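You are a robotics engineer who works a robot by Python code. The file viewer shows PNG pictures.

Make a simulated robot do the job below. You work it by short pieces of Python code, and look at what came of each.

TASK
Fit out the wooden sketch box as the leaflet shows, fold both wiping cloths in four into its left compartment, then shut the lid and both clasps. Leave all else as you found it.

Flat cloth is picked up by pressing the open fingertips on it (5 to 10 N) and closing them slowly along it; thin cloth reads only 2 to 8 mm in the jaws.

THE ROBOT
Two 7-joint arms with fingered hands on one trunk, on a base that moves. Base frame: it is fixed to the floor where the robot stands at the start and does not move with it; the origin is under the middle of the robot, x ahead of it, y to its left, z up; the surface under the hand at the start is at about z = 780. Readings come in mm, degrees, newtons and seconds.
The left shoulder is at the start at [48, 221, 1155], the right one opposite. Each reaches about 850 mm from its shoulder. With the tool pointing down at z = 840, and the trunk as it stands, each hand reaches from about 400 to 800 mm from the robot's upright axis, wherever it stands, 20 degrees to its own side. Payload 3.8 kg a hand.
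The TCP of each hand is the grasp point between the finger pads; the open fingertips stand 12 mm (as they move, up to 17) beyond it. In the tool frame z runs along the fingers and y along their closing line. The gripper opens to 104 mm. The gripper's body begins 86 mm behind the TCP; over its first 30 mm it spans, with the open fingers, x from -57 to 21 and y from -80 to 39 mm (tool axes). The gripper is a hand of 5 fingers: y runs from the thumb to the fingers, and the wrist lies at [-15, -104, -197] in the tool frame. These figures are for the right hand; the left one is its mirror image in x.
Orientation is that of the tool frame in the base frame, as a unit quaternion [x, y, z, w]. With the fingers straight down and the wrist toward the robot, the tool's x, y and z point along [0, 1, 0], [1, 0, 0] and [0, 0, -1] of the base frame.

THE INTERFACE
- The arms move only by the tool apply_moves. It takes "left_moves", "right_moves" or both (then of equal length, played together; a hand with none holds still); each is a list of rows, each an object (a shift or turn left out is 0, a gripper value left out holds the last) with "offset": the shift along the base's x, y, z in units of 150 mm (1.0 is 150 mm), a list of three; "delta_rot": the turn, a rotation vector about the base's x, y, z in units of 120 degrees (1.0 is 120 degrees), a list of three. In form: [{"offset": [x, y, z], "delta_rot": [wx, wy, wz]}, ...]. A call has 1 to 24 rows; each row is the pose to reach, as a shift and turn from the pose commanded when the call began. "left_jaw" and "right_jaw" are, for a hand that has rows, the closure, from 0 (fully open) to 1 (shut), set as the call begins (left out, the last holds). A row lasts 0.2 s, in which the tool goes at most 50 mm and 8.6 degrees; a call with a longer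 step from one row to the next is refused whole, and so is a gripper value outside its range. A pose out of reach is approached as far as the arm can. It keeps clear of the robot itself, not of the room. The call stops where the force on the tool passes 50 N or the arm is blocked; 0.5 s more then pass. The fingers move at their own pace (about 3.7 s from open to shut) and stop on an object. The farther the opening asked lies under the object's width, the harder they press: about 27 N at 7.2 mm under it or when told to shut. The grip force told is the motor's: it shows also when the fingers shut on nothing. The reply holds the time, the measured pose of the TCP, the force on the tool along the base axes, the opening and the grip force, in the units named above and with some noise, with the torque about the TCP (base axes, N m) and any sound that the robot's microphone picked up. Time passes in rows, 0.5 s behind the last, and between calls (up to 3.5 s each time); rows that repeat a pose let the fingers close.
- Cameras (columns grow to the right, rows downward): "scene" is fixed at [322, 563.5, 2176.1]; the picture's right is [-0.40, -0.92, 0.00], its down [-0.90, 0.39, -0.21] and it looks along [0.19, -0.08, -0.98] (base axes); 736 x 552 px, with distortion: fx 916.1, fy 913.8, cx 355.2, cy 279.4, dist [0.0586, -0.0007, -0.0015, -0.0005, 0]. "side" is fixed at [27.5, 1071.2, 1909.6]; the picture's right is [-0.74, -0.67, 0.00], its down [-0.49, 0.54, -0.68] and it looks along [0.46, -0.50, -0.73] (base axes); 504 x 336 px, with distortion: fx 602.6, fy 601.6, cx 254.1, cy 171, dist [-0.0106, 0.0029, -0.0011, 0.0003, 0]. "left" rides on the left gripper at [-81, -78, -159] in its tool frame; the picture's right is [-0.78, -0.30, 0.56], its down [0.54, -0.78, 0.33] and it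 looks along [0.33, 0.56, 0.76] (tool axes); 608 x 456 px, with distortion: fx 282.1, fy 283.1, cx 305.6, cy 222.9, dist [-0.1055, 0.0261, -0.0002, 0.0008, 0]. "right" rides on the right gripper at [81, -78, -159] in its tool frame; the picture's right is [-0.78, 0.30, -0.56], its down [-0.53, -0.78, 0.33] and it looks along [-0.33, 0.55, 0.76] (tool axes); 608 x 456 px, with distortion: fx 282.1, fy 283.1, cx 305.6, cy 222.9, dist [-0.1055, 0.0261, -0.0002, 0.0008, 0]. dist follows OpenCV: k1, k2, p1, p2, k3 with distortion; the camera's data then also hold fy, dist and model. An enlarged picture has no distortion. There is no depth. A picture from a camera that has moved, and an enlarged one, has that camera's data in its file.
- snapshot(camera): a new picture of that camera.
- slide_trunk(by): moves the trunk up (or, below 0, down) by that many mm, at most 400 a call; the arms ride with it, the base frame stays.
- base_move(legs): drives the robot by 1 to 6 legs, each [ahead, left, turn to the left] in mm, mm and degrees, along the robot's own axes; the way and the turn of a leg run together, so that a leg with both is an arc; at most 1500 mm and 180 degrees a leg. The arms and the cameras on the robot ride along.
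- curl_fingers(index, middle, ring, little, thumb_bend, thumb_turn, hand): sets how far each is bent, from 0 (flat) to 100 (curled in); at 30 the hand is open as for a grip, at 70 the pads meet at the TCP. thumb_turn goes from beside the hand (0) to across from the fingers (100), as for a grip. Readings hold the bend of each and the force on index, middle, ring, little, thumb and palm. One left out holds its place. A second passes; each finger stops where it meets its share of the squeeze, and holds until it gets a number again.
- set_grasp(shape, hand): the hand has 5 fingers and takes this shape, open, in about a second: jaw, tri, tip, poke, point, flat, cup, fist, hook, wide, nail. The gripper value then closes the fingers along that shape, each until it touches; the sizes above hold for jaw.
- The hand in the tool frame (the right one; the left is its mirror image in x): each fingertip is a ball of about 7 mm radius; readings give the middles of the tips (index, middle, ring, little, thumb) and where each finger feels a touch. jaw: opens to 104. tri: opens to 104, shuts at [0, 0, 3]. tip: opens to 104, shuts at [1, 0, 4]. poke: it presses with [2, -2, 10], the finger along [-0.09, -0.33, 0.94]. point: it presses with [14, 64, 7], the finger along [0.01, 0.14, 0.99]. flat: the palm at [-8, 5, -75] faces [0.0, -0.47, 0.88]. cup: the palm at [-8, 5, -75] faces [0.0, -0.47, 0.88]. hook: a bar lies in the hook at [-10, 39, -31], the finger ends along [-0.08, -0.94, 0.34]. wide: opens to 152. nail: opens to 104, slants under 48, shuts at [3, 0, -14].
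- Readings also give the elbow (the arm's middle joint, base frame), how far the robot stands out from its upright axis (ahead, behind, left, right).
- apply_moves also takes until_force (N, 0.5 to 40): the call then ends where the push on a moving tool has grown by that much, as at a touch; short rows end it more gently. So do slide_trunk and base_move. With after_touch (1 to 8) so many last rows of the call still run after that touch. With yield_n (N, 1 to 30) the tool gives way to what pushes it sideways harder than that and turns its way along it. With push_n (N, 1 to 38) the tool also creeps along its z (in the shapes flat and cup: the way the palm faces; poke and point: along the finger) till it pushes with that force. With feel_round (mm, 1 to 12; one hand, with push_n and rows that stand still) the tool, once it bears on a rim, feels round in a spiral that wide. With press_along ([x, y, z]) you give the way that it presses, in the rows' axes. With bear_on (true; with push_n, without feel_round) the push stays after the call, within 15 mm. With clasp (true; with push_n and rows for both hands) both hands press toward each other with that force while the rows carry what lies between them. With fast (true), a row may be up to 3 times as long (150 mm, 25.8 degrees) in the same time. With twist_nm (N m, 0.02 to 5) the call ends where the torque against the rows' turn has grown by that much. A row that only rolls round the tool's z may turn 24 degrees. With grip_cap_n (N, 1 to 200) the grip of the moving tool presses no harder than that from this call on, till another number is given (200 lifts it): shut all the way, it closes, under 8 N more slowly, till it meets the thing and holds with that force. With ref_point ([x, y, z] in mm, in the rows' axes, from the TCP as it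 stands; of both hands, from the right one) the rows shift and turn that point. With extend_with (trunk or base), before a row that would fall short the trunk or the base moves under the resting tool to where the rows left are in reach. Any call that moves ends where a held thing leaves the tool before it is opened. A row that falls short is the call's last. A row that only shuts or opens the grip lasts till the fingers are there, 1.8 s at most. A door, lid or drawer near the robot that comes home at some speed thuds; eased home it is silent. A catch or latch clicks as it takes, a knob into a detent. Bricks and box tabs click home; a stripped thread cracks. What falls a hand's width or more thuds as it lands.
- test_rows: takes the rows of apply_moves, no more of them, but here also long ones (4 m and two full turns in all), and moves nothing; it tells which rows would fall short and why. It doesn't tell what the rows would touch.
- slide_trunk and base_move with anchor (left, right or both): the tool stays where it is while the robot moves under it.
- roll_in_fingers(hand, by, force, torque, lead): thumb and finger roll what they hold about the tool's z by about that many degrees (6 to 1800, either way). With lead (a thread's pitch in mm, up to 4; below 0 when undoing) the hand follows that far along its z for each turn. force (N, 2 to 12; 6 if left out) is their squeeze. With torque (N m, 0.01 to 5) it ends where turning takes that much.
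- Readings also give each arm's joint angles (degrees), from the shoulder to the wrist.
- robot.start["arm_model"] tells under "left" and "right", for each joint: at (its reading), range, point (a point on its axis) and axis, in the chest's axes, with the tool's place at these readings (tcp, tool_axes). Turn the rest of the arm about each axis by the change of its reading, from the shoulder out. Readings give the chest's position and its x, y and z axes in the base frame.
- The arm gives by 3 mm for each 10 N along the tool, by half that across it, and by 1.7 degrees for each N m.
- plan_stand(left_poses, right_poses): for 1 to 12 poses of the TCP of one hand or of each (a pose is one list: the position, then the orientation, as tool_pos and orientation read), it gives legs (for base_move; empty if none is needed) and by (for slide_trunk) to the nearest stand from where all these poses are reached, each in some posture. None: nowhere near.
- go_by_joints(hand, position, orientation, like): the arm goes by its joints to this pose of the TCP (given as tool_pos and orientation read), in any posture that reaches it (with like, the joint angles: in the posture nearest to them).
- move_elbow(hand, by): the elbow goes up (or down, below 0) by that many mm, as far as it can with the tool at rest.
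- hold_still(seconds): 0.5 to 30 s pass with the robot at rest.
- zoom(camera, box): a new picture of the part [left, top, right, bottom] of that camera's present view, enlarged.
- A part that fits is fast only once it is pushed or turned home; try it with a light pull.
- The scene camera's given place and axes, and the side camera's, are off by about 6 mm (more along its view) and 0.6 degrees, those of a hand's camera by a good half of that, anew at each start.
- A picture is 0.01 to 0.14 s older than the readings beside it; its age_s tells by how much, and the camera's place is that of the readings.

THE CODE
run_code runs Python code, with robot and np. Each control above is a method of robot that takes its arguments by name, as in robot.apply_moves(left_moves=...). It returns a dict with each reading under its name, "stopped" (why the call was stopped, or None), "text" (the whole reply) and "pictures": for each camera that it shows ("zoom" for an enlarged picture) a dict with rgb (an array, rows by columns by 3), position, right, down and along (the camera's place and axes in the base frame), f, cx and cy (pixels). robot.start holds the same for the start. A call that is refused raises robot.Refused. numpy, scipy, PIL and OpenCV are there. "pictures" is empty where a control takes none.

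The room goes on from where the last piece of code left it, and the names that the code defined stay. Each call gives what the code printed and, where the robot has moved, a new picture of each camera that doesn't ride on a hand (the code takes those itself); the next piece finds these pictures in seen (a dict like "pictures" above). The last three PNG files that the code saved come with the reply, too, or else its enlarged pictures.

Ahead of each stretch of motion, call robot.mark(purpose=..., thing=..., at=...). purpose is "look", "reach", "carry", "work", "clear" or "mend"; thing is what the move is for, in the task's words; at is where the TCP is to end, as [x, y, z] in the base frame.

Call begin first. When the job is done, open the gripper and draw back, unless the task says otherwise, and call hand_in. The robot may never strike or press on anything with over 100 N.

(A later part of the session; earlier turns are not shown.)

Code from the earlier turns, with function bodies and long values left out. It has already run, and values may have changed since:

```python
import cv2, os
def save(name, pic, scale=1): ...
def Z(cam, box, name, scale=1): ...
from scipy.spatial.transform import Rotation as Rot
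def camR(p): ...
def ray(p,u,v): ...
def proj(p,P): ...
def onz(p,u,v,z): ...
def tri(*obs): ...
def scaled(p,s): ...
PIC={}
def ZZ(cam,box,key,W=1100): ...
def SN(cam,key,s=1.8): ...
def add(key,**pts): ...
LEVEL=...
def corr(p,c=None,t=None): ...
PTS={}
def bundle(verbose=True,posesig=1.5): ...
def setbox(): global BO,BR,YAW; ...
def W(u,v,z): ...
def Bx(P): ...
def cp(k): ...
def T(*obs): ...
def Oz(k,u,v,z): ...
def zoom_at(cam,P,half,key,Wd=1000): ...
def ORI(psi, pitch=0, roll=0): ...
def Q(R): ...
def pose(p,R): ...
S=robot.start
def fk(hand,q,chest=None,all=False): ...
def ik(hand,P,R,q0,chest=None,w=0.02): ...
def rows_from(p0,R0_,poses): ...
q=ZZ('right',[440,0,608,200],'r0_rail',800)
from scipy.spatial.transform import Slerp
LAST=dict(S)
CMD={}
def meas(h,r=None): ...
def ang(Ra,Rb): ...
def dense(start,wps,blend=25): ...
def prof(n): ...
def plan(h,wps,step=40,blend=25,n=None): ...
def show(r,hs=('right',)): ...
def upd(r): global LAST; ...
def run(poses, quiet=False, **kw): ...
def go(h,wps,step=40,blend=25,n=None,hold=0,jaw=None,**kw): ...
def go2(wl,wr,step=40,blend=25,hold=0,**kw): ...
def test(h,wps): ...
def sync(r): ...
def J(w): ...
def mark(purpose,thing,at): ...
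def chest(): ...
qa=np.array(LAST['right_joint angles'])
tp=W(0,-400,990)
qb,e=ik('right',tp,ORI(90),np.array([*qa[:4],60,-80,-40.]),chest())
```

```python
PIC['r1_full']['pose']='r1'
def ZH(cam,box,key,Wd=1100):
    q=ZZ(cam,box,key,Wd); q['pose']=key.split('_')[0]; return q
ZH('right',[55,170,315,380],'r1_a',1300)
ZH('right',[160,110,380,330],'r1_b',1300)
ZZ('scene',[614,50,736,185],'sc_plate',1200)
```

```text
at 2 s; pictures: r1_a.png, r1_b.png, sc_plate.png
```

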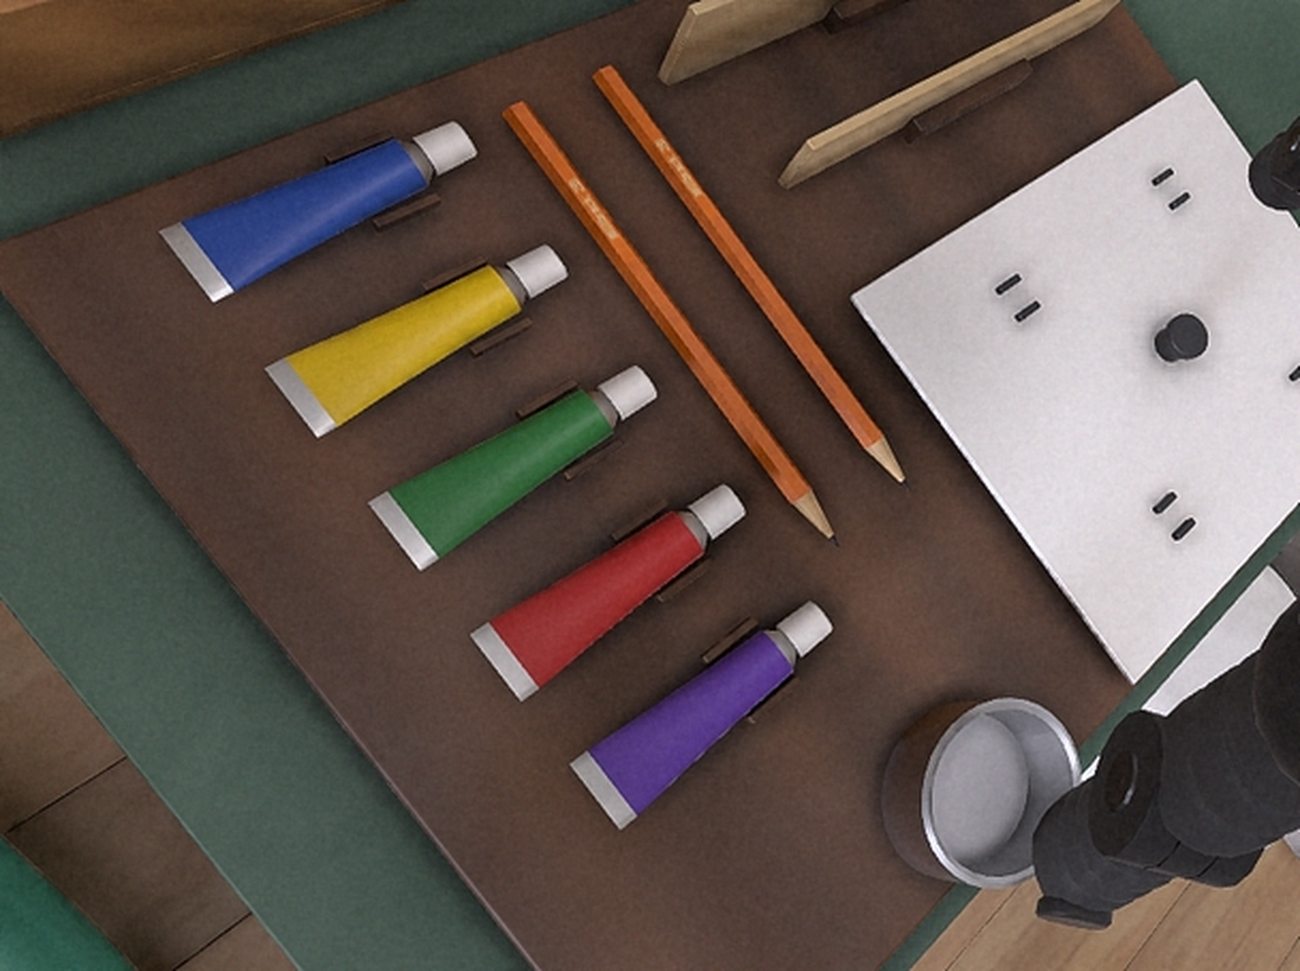

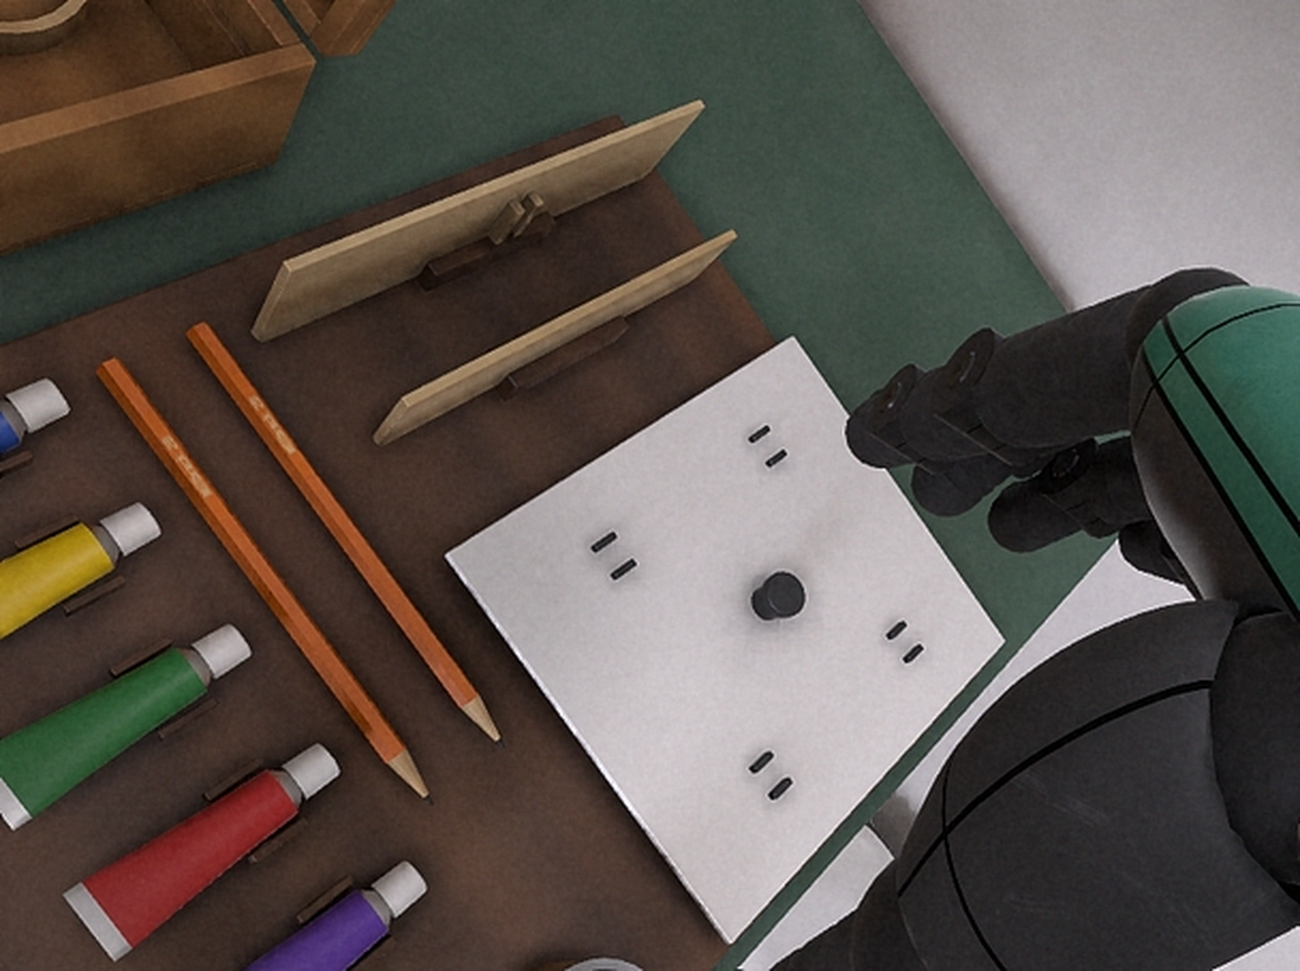

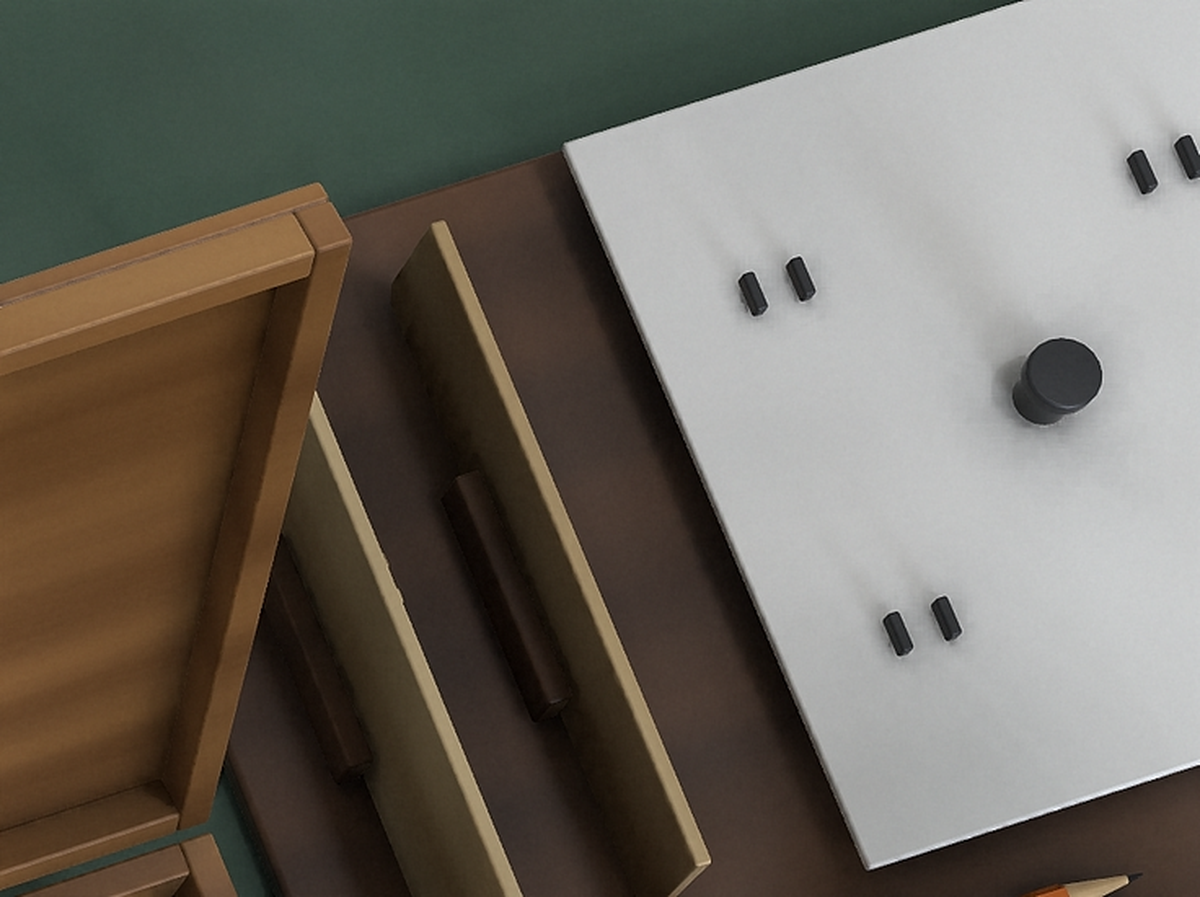

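```python
add('r1_a',tb1=(160,232),tb2=(214,302),ty1=(265,368),ty2=(318,437),tg1=(369,504),tg2=(421,571),tr1=(470,636),tr2=(522,701),tp1=(570,765),tp2=(620,829),pen1=(909,489),pen2=(838,546),plFL=(851,297),plBL=(1196,80),plFR=(1135,682),knob=(1188,336),cup=(1003,793),
    cb=(469,140),cy=(560,264),cg=(650,385),cr=(737,502),cpu=(824,619),pe1=(601,72),pe2=(512,108))
add('r1_b',B=(315,61),ldF=(286,262),ldB=(702,102),sdF=(405,398),sdB=(734,233),plFL=(445,553),plBL=(794,336),plBR=(1005,640),plFR=(731,944),knob=(785,594),c1=(603,541),c2=(623,568),c3=(759,433),c4=(776,458),c5=(896,629),c6=(913,653),c7=(762,761),c8=(780,788))
add('sc_plate',knob=(1065,375),plBL=(565,143),plFL=(870,867),sdB=(439,222),sdF=(704,863),c1=(899,633),c2=(947,618),c3=(753,293),c4=(801,278),c5=(1143,171),c6=(1190,156),pen1=(1143,875))
add('sd_tray',tr1=(864,591),tr2=(901,561),tp1=(934,535),tp2=(970,507),knob=(488,166),cup=(914,269),c1=(484,303),c2=(503,290),c3=(312,196),c4=(331,184),c7=(637,194),c8=(656,181),pe1=(400,577),pe2=(463,620))
add('sc_tray2',cb=(694,477),cy=(854,425),cg=(1012,374),cr=(1170,324),pe1=(601,320),pe2=(644,423))
LEVEL[4]+=['tr1','tr2','tp1','tp2']; LEVEL[5]+=['plBR']; LEVEL.append(['c%d'%i for i in range(1,9)]); LEVEL.append(['cb','cy','cg','cr'])
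bundle(); setbox(); print(BO,YAW)
for n in PTS:
    if n[0] in 'tpcklsABCD' or n=='ring': print(n,Bx(PTS[n]))
print(Oz('r1_a',824,619,PTS['cr'][2]))
print('cup d',Oz('r1_a',1010,698,PTS['cup'][2]),Oz('r1_a',995,888,PTS['cup'][2]),Oz('r1_a',923,800,PTS['cup'][2]))
print('knob d',Oz('sc_plate',1028,375,PTS['knob'][2]),Oz('sc_plate',1103,375,PTS['knob'][2]))
print('ld ribs',T(('r1_b',515,204),('r0_div',648,462)),T(('r1_b',534,198),('r0_div',678,410)))
```

```text
cost 36.53809381649856 477
scene [-6.59, -0.53, 2.49, -0.21, 0.43, -0.26]
side [2.79, -1.51, -1.9, -0.26, -0.24, -0.48]
left [0.88, -0.4, -0.82, 0.11, -0.17, 0.35]
right [-0.71, -0.3, -0.52, 0.18, -0.11, 0.03]
{'l0': array([-0.1, -0.6, -0. ]), 'r0': array([0.4, 0.3, 0.8]), 'r1': array([-0.5, -0. , -0.8])}
[('sc_lid', 'lidL', array([-4.8, -2.2])), ('sd_box', 'C', array([ 1.7, -4. ])), ('sd_box', 'D', array([-0.8,  3.8])), ('sd_lid', 'lidL', array([6.1, 0.7]))]
[510.2 260.3   0. ] -4.818479556842897
A [105.2 174.7 843.7]
B [ 104.5 -173.9  843.5]
C [-105.1 -173.8  843.1]
D [-104.6  173.   844. ]
Db [-104.5  174.8  783. ]
ldF [  51.9 -233.2  845.1]
lfL [230.7 615.5 786.3]
lfR [195.1 196.5 787. ]
pen1 [  35.7 -395.1  793.5]
pen2 [   5.7 -394.8  792.6]
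plBL [ 247.5 -333.2  804.7]
plFL [  55.9 -330.3  804.4]
plFR [  53.8 -496.5  804.6]
ring [ 53.9 -84.5 799.4]
sdB [ 230.1 -285.8  830.1]
sdF [  64.1 -283.3  830.4]
sp1 [-11.8 -77.5 805.6]
sp2 [-11.8 -93.8 805.6]
sr1 [-11.7 -46.7 805.4]
sr2 [-11.9 -63.1 805.4]
sy1 [-11.6 -15.6 805.2]
sy2 [-11.8 -32.1 805.4]
tb2 [ -84.  -238.4  789.6]
tg1 [ -84.9 -305.5  789.4]
tg2 [ -85.2 -328.5  789.5]
ty1 [ -84.3 -260.3  789.6]
ty2 [ -84.7 -283.3  789.6]
lidL [ 163.4  176.  1047.6]
lidLo [ 175.9  174.5 1043.8]
lidR [ 160.8 -174.5 1047.4]
lidRo [ 174.6 -174.5 1044.6]
c1 [ 106.1 -357.8  808.2]
c2 [ 106.  -370.   808.1]
c3 [ 196.2 -358.9  808.2]
c4 [ 196.1 -371.2  808.1]
c5 [ 194.8 -458.8  808.2]
c6 [ 194.7 -471.   808.1]
c7 [ 105.  -457.7  808.1]
c8 [ 104.4 -469.9  808.2]
cb [  -9.9 -228.2  797.8]
cg [ -11.1 -319.1  797.4]
cr [ -11.9 -364.   797.5]
cup [  -9.7 -481.2  825. ]
cy [ -10.5 -273.8  797.6]
knob [ 150.2 -414.7  819.5]
ldB [ 243.4 -235.9  845.1]
pe1 [  38.1 -223.1  794.2]
pe2 [   8.  -222.8  794.2]
tb1 [ -83.6 -215.2  789.6]
tp1 [ -86.1 -395.6  789.5]
tp2 [ -86.5 -418.4  789.6]
tr1 [ -85.5 -350.6  789.5]
tr2 [ -85.7 -373.6  789.7]
[ -12.4 -409.6  797.5]
cup d [   8.9 -462.4  825. ] [ -27.9 -498.8  825. ] [ -28.8 -464.8  825. ]
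knob d [ 152.9 -406.4  819.5] [ 147.2 -423.   819.5]
ld ribs (array([ 145.9, -240.5,  832.9]), [1.0, 1.0]) (array([ 155.4, -240.8,  831.8]), [1.0, 1.0])
at 2 s; pictures: none, as the robot has not moved
```

```python
tp=W(-5,-400,990)
try:
    r=robot.go_by_joints(hand='right',position=tp.tolist(),orientation=Q(ORI(90)),like=[60,40,-45,102,85,-82,-40]); sync(r); show(r)
except robot.Refused as e: print('refused',e)
```

```text
right box [  -4.4 -399.6  989.9] err [0. 0. 0.] [0. 0. 0.] F [ 0.1  0.1 -0.1] T [-0.01, 0.02, 0.0] w 103.7 g 0.0 ff [0.0, 0.0, 0.0, 0.0, 0.0, 0.0] q [60.9, 45.3, -37.4, 103.3, 93.5, -89.4, -38.3]
t 7.0 stopped None []
at 7 s; pictures: scene, side
```

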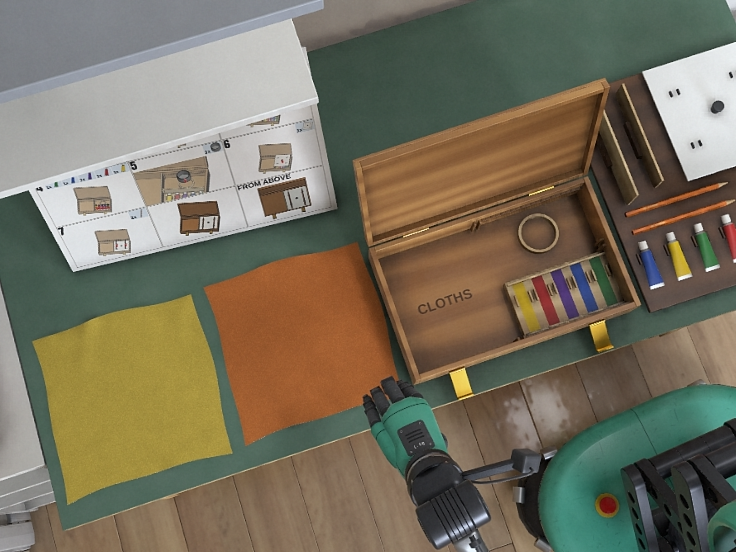

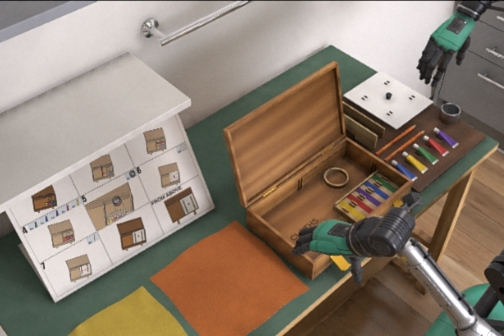

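```python
r=robot.base_move(legs=[[40,100,0]]); sync(r); show(r,('left','right')); print(r['robot x, y, heading'],r['chest position'])
r=robot.set_grasp(shape='tri',hand='right'); upd(r); print(r['right_fingertips'],r['right_bend'])
r=go('right',[(W(120,-270,900),ORI(90))],step=25,jaw=J(22),hold=2)
print(r['right_fingertips'],r['right_bend'])
q=SN('right','r2_full'); q['pose']='r2'
zoom_at('scene',W(130,-270,930),75,'sc_h2',1100)
zoom_at('side',W(130,-270,930),65,'sd_h2',1100)
```

```text
left box [-140.4  306.7  961.3] err [0. 0. 0.] [0. 0. 0.] F [ 0.3 -0.3  0.1] T [0.04, 0.04, 0.01] w 103.7 g 0.0 ff [0.1, 0.1, 0.0, 0.1, 0.0, 0.0] q [-13.3, 42.2, 53.2, 124.8, 63.1, -92.4, -6.4]
right box [  26.8 -300.4  989.9] err [0. 0. 0.] [0. 0. 0.] F [0.1 0.  0. ] T [0.0, 0.01, 0.01] w 103.7 g 0.0 ff [0.0, 0.0, 0.2, 0.1, 0.1, 0.0] q [60.9, 45.2, -37.5, 103.3, 93.5, -89.4, -38.4]
t 8.8 stopped None []
[39.5, 96.0, -0.1] [47.7, 96.7, 1160.6]
[[8.0, 58.0, 3.2], [-9.2, 58.7, 4.0], [-24.4, -7.3, -52.0], [-37.2, -9.0, -57.1], [-0.1, -58.9, 2.1]] [31.0, 30.0, 93.0, 93.0, 30.0, 97.0]
right box [ 119.6 -269.2  899.6] err [-0.4  0.8 -0.4] [-0.  -0.1  0.1] F [-0.1  0.  -0.1] T [0.01, -0.01, -0.01] w 20.3 g 0.0 ff [0.1, 0.0, 0.0, 0.0, 0.0, 0.0] q [64.1, 30.2, -44.7, 74.8, 84.9, -83.9, -54.9]
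t 12.0 stopped None []
[[8.8, 16.4, 4.8], [-9.4, 17.8, 4.8], [-25.4, -7.1, -55.0], [-37.1, -8.3, -61.8], [-0.1, -18.9, 2.5]] [62.0, 62.0, 95.0, 96.0, 62.0, 100.0]
at 12 s; pictures: scene, side, r2_full.png, sc_h2.png, sd_h2.png
```

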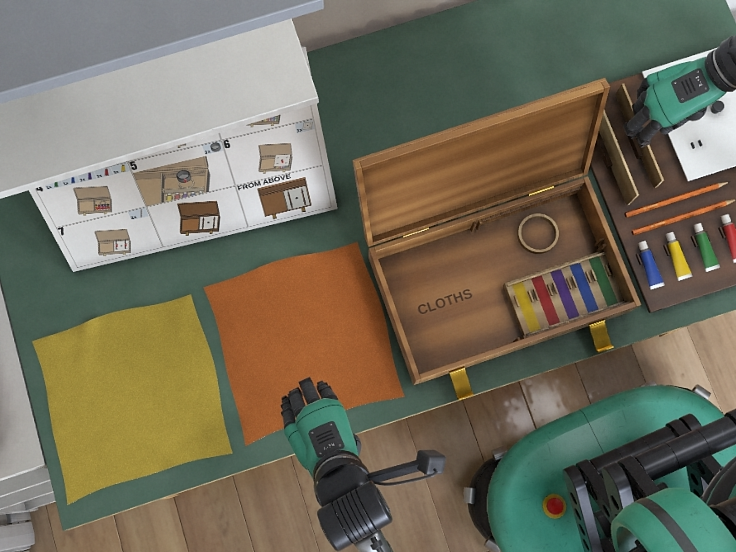

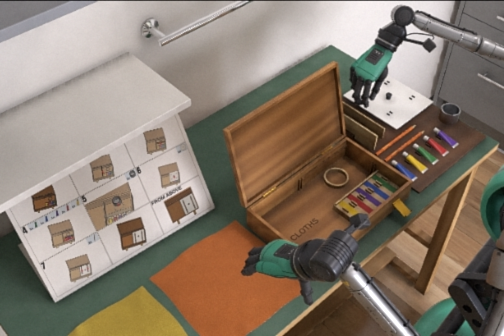

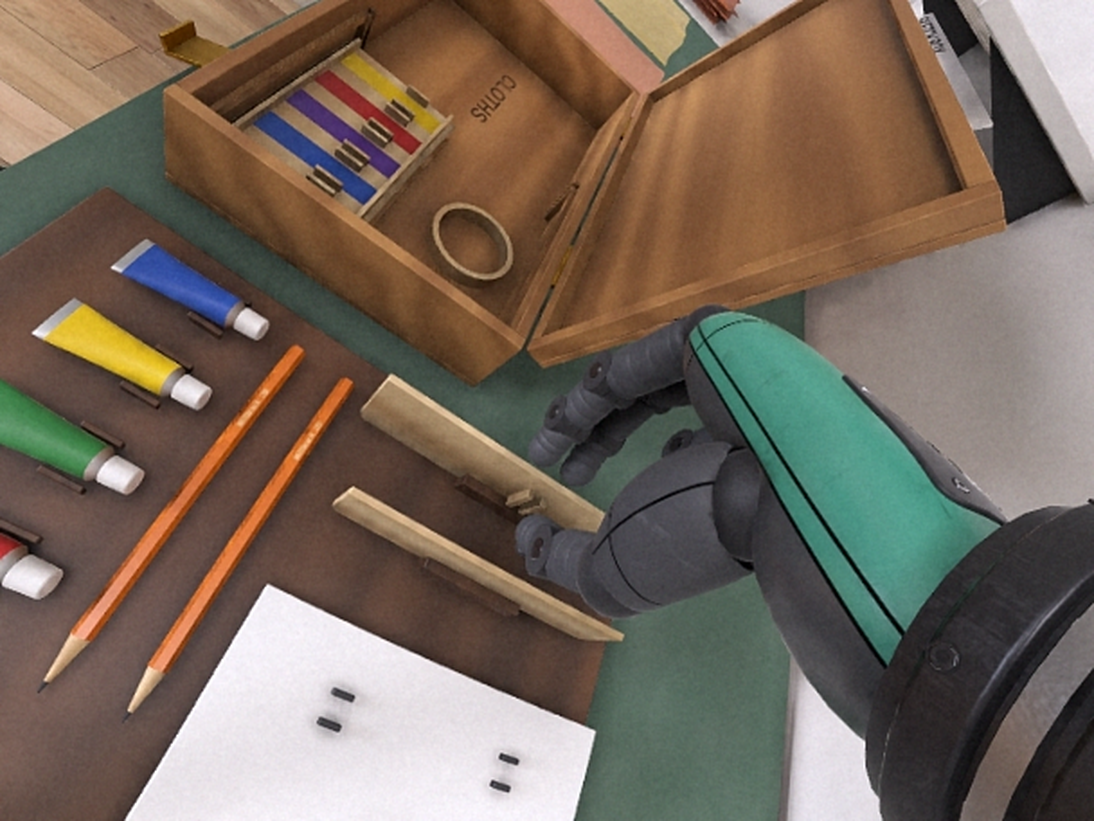

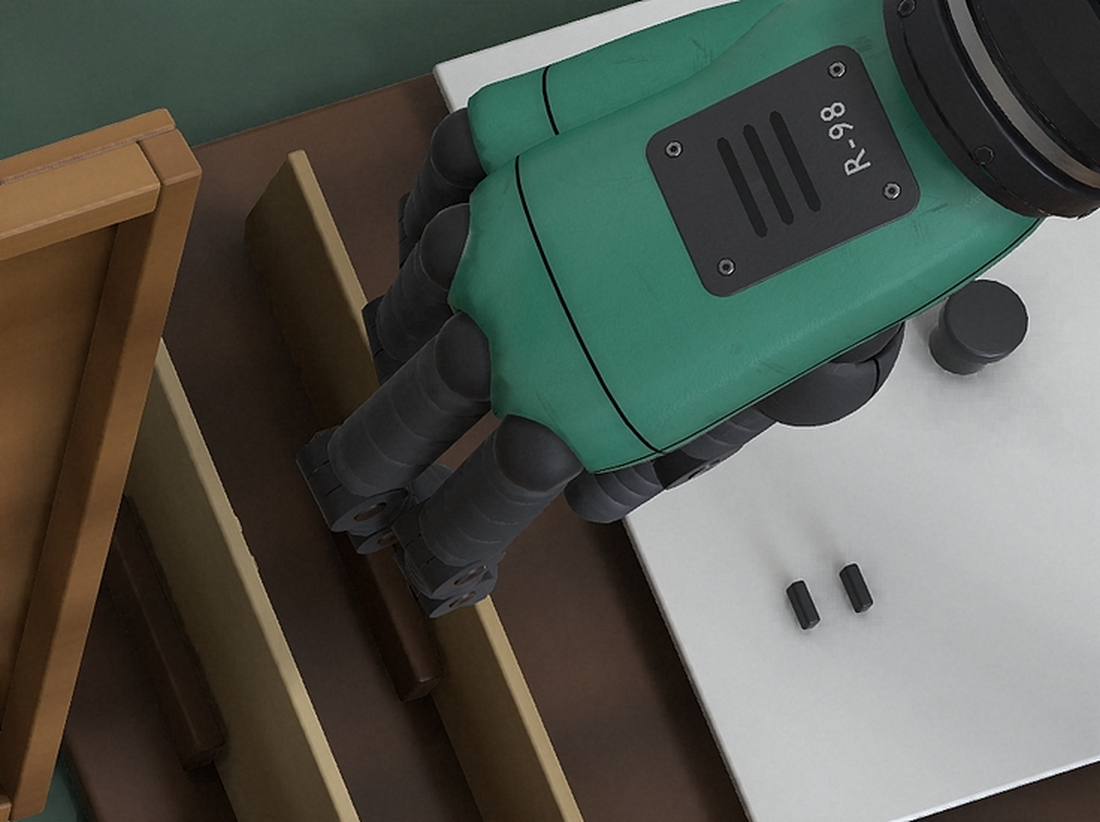

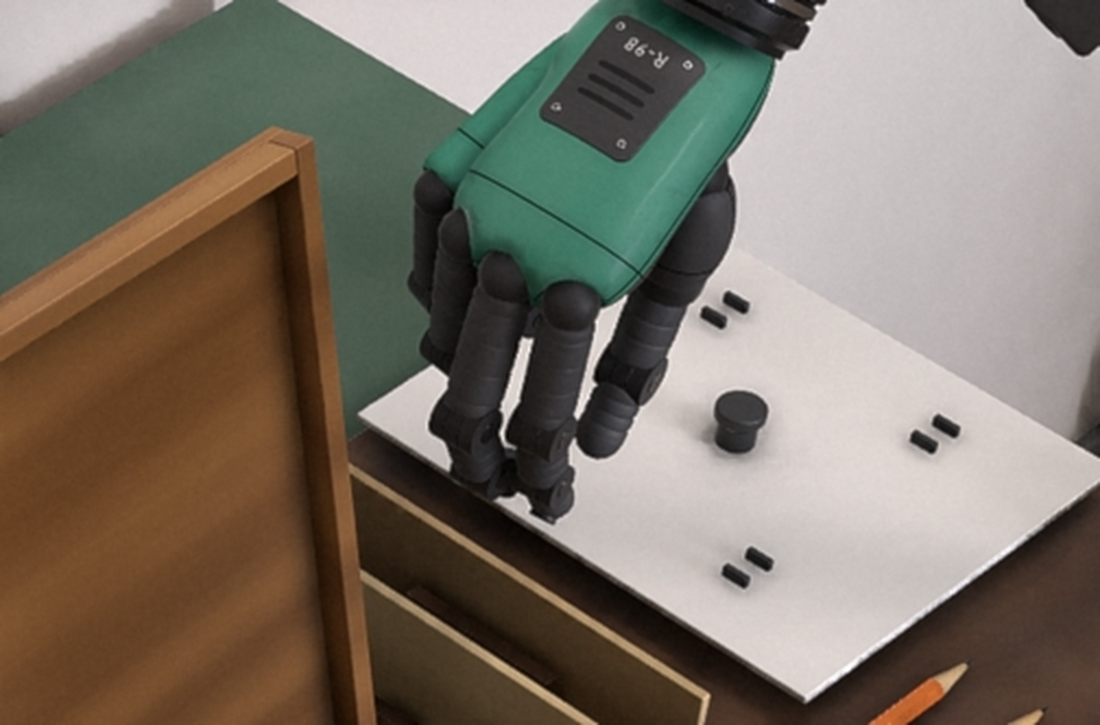

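```python
def tips(h,r=None):
    r=r or LAST; p,R=meas(h,r); return np.array(r[h+'_fingertips'])@R.T+p
def overlay(key,pts,name=None,rad=None,lines=(),col=(0,255,0)):
    q=cp(key); im=np.ascontiguousarray(PIC[key]['rgb']).copy()
    for P in pts:
        u,v=proj(q,P); cv2.drawMarker(im,(int(round(u)),int(round(v))),col,cv2.MARKER_CROSS,9,1)
        if rad:
            d=(np.array(P)-q['position'])@q['along']; cv2.circle(im,(int(round(u)),int(round(v))),int(rad*q['f']/d),(255,255,0),1,cv2.LINE_AA)
    for a,b in lines:
        uv=proj(q,np.linspace(a,b,8)); cv2.polylines(im,[np.round(uv*8).astype(np.int32)],False,(0,255,255),1,cv2.LINE_AA,3)
    save(name or key+'.png',im)
ZH('right',[150,150,410,380],'r2_a',1300)
tp=tips('right')[[0,1,4]]
overlay('r2_a',list(tp)+[PTS[n] for n in ['B','ldF','sdF','sdB','plFL','c1','c2','c3','c4','pe1','pe2']],rad=None)
overlay('r2_a',tp,'o1.png',rad=7)
overlay('sd_h2',tp,'o2.png',rad=7)
pt,Rt=meas('right')
def tool(P): return Rt.T@(P-pt)
for n,a,b in [('s1',(726,266),(621,144)),('s2',(674,148),(556,107)),('s3',(837,69),(620,26)),('s4',(893,191),(688,65)),('PIPi',(470,578),(563,441)),('DIPi',(460,598),(560,497)),('PIPm',(369,512),(486,432)),('thIP',(706,470),(653,384))]:
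    P,e=tri((cp('sc_h2'),*a),(cp('sd_h2'),*b)); print(n,tool(P),e)
for n in ['B','ldF','sdF','sdB','plFL','c1','c2','c3','c4','pe1','pe2']: print(n,proj(cp('r2_a'),PTS[n]))
```

```text
s1 [  -3.2   -2.  -117.1] [0.4, 0.4]
s2 [ -27.6   -2.  -117.2] [0.4, 0.4]
s3 [ -27.4  -28.1 -133.1] [0.2, 0.2]
s4 [  -2.6  -28.9 -131.8] [0.3, 0.3]
PIPi [ 16.7  31.  -36.1] [0.1, 0.1]
DIPi [12.7 21.5 -6.1] [0.2, 0.2]
PIPm [ -2.2  44.  -35.6] [0.1, 0.1]
thIP [  6.2 -29.5 -17.4] [0.3, 0.3]
B [700.7 186.8]
ldF [404.3 244.8]
sdF [312.4 502.1]
sdB [931.  841.2]
plFL [103.7 730.7]
c1 [277.7 990.3]
c2 [ 240.  1066.1]
c3 [ 668.8 1139.3]
c4 [ 646.9 1210.6]
pe1 [306.1 259.4]
pe2 [187.5 186.3]
at 12 s; pictures: r2_a.png, o1.png, o2.png
```

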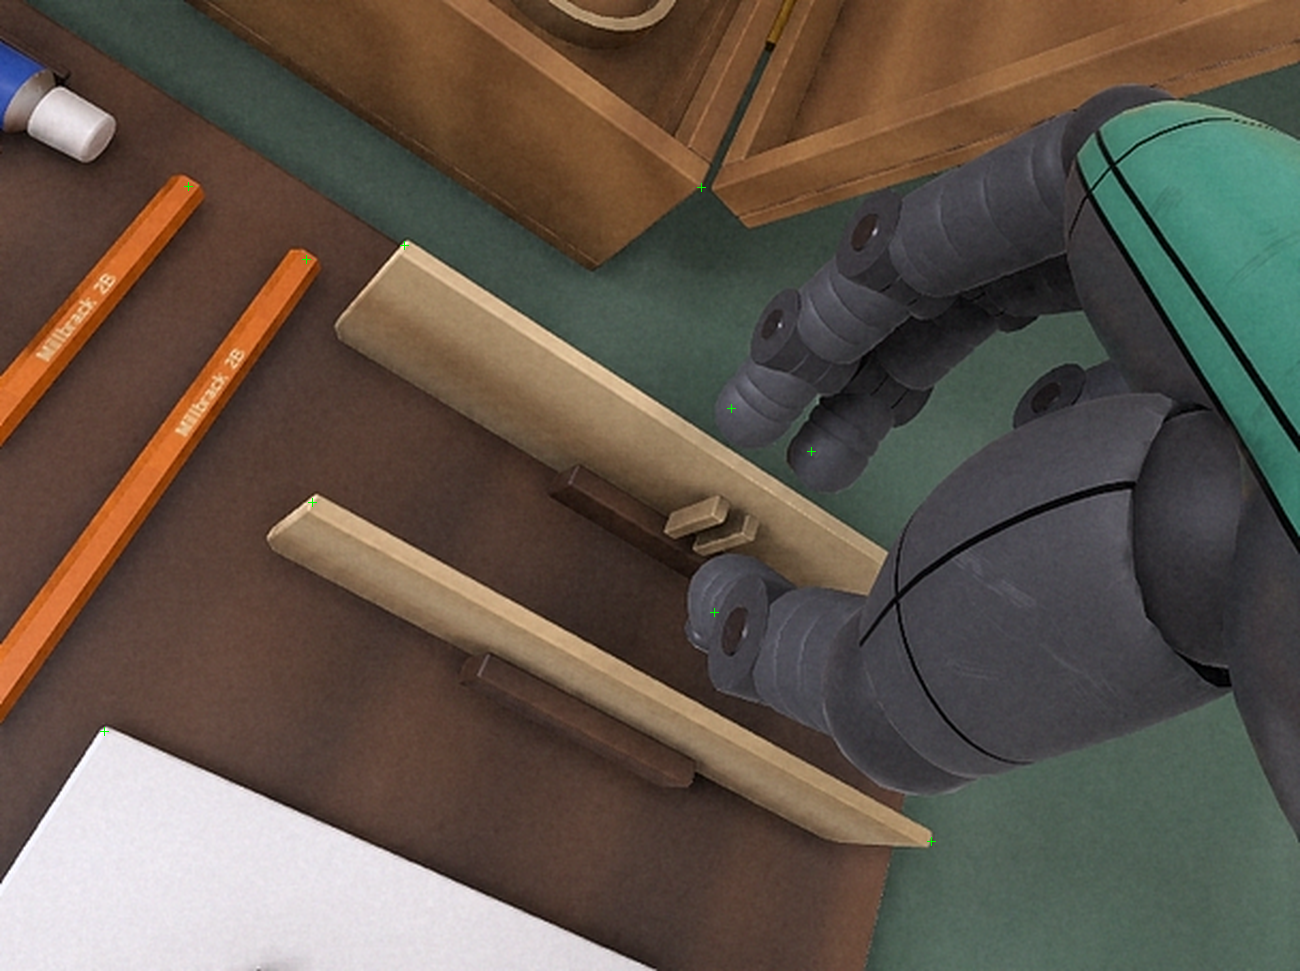

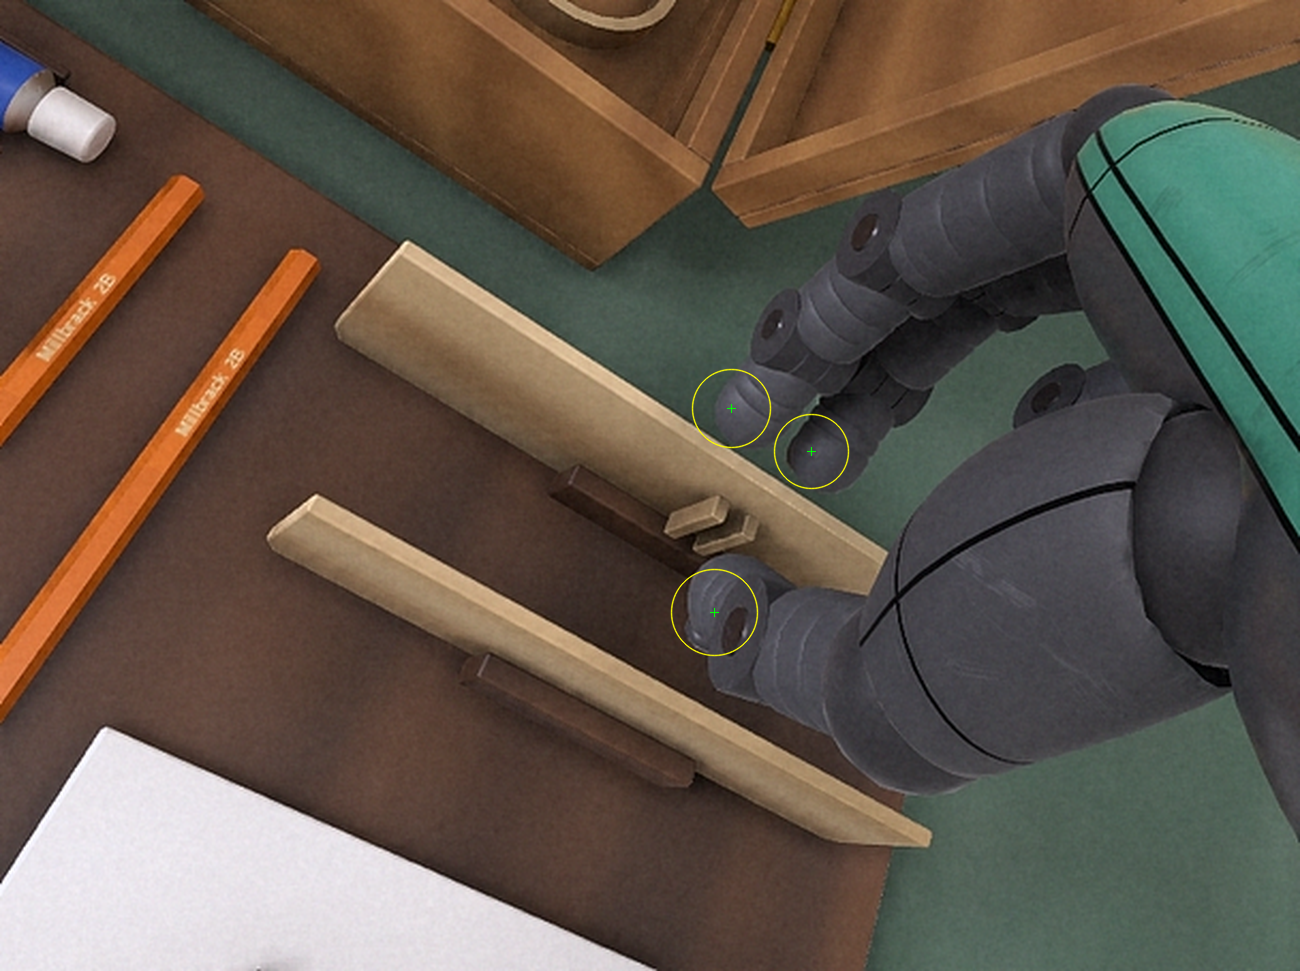

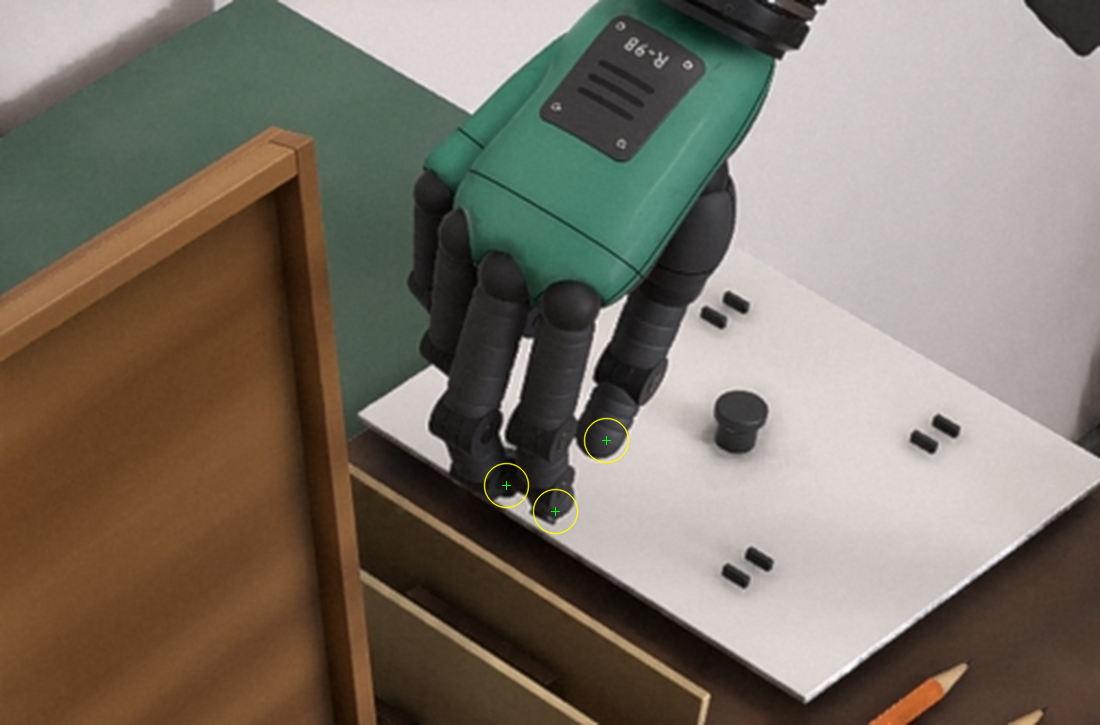

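```python
print('idx',tool(tri((cp('r2_a'),753,408),(cp('sd_h2'),553,503))[0]),'thumb',[tool(tri((cp('r2_a'),731,597),(cp('sd_h2'),603,433),(cp('sc_h2'),592,497))[0])])
add('r2_a',B=(703,186),ldF=(405,243),sdF=(315,497),sdB=(930,838),plFL=(104,729),pe1=(305,259),pe2=(186,185))
add('r2_full',C=(164,93),c1=(343,694),c2=(329,723),c3=(509,759),c4=(500,786),plBL=(594,732),pen1=(124,721),pen2=(38,692),tb1=(148,239),tb2=(111,266),ty1=(75,297),ty2=(32,334),ring=(472,240))
bundle(); setbox(); print(BO,YAW, [Bx(PTS[n]) for n in ['ldF','ldB','sdF','sdB','B','Db']])
r=go('right',[(W(130,-236,868),ORI(89.2)),(W(130,-234.3,836),ORI(89.2))],step=18,blend=12,hold=1)
ZH('right',[150,150,410,380],'r3_a',1100)
zoom_at('side',W(130,-235,860),45,'sd_h3',1000)
zoom_at('scene',W(130,-235,860),60,'sc_h3',1000)
```

```text
idx [ 7.  16.8  1.9] thumb [array([ -0.4, -15.7,  -0.5])]
cost 42.17770381374149 520
scene [-7.4, -0.73, 2.91, -0.18, 0.39, -0.23]
side [2.35, -1.33, -1.65, -0.25, -0.27, -0.42]
left [0.99, -0.25, -0.95, 0.14, -0.2, 0.37]
right [-0.84, -0.53, -0.87, 0.24, -0.1, 0.09]
{'l0': array([-0.2, -0.6, -0.1]), 'r0': array([0.5, 0.2, 0.5]), 'r1': array([-0.4,  0.1, -0.7]), 'r2': array([-0.1, -0.1,  0.1])}
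[('sc_lid', 'lidL', array([-4.8, -2.2])), ('sd_box', 'C', array([ 1.6, -3.8])), ('sd_box', 'D', array([-0.8,  3.9])), ('sd_lid', 'lidL', array([6.1, 0.7]))]
[509.8 260.2   0. ] -4.757426293321572 [array([  51.6, -233.1,  845.2]), array([ 242.9, -235.9,  845.2]), array([  63.7, -282.9,  831. ]), array([ 229.6, -285.7,  830.4]), array([ 104.5, -173.8,  843.6]), array([-104.5,  174.8,  782.9])]
right box [ 130.  -234.   835.7] err [ 0.   0.3 -0.3] [-0.1  0.1 -0.2] F [ 0.   0.  -0.1] T [0.02, 0.01, -0.01] w 21.4 g 0.2 ff [0.0, 0.0, 0.0, 0.0, 0.0, 0.1] q [61.8, 23.4, -47.5, 66.0, 80.7, -77.2, -58.5]
t 13.7 stopped None []
at 14 s; pictures: scene, side, r3_a.png, sd_h3.png, sc_h3.png
```

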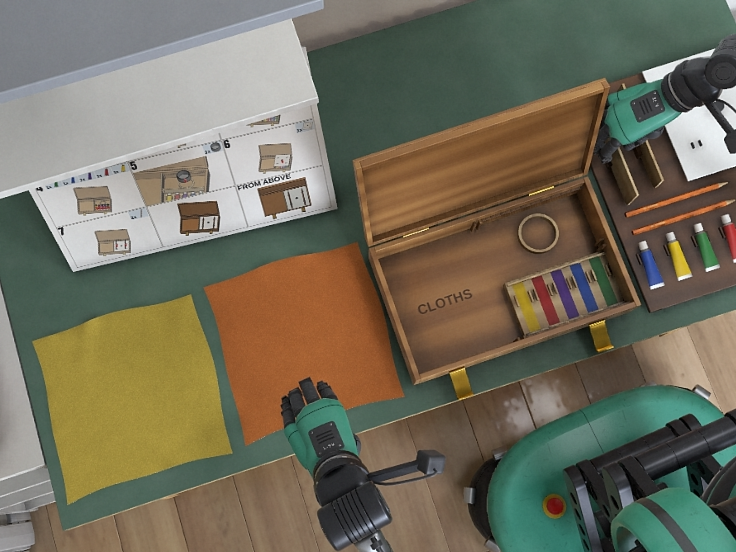

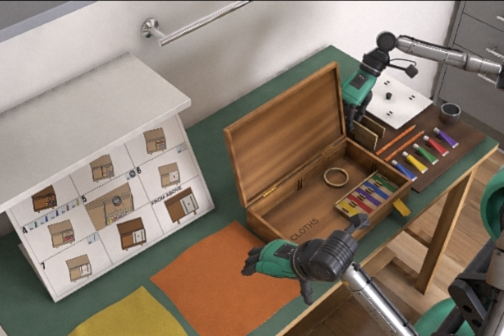

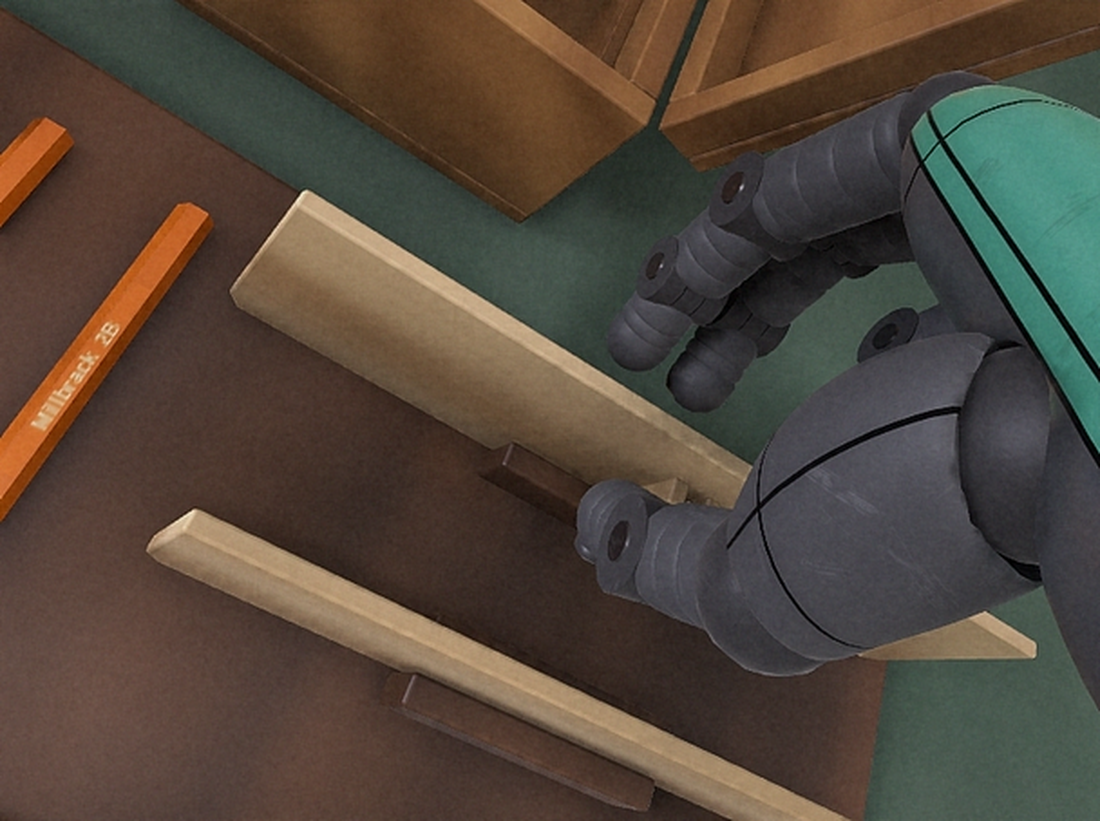

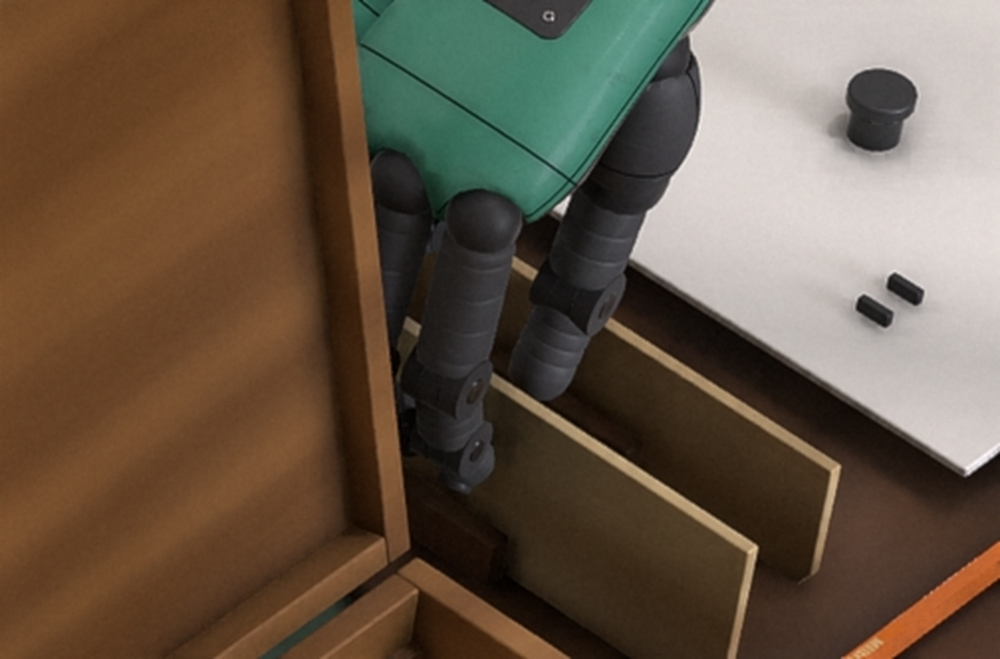

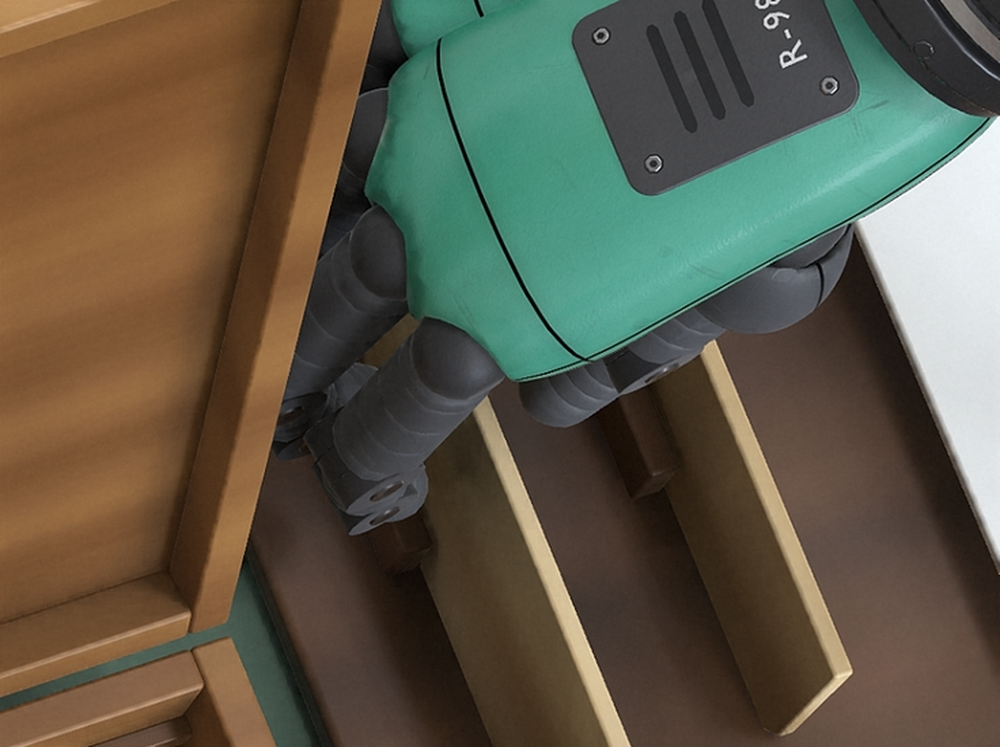

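```python
print(proj(cp('r3_a'),PTS['ldF']),proj(cp('r3_a'),PTS['ldB']),proj(cp('r3_a'),PTS['sdF']))
def grip(h,jaw=1.0,n=1,**kw):
    r=run({h:[CMD[h]]*n},**{h+'_jaw':float(jaw)},**kw); print(r[h+'_fingertips']); return r
r=grip('right',1.0,n=1,grip_cap_n=18)
ZH('right',[150,150,410,380],'r4_a',1100)
```

```text
[303.7 194. ] [1040.2  651.7] [191.3 517.5]
right box [ 129.9 -233.8  835.9] err [-0.1  0.5 -0.1] [ 0.   0.1 -0.1] F [-0.1  0.7  0. ] T [0.03, 0.01, 0.02] w 2.0 g 18.1 ff [7.7, 8.4, 0.1, 0.0, 15.5, 0.0] q [61.8, 23.4, -47.5, 66.1, 80.8, -77.2, -58.5]
t 15.4 stopped None []
[[8.8, 6.5, 3.1], [-12.5, 6.0, 4.1], [-24.0, -7.2, -60.8], [-36.2, -8.7, -66.4], [-0.5, -8.6, 1.8]]
at 15 s; pictures: scene, side, r4_a.png
```

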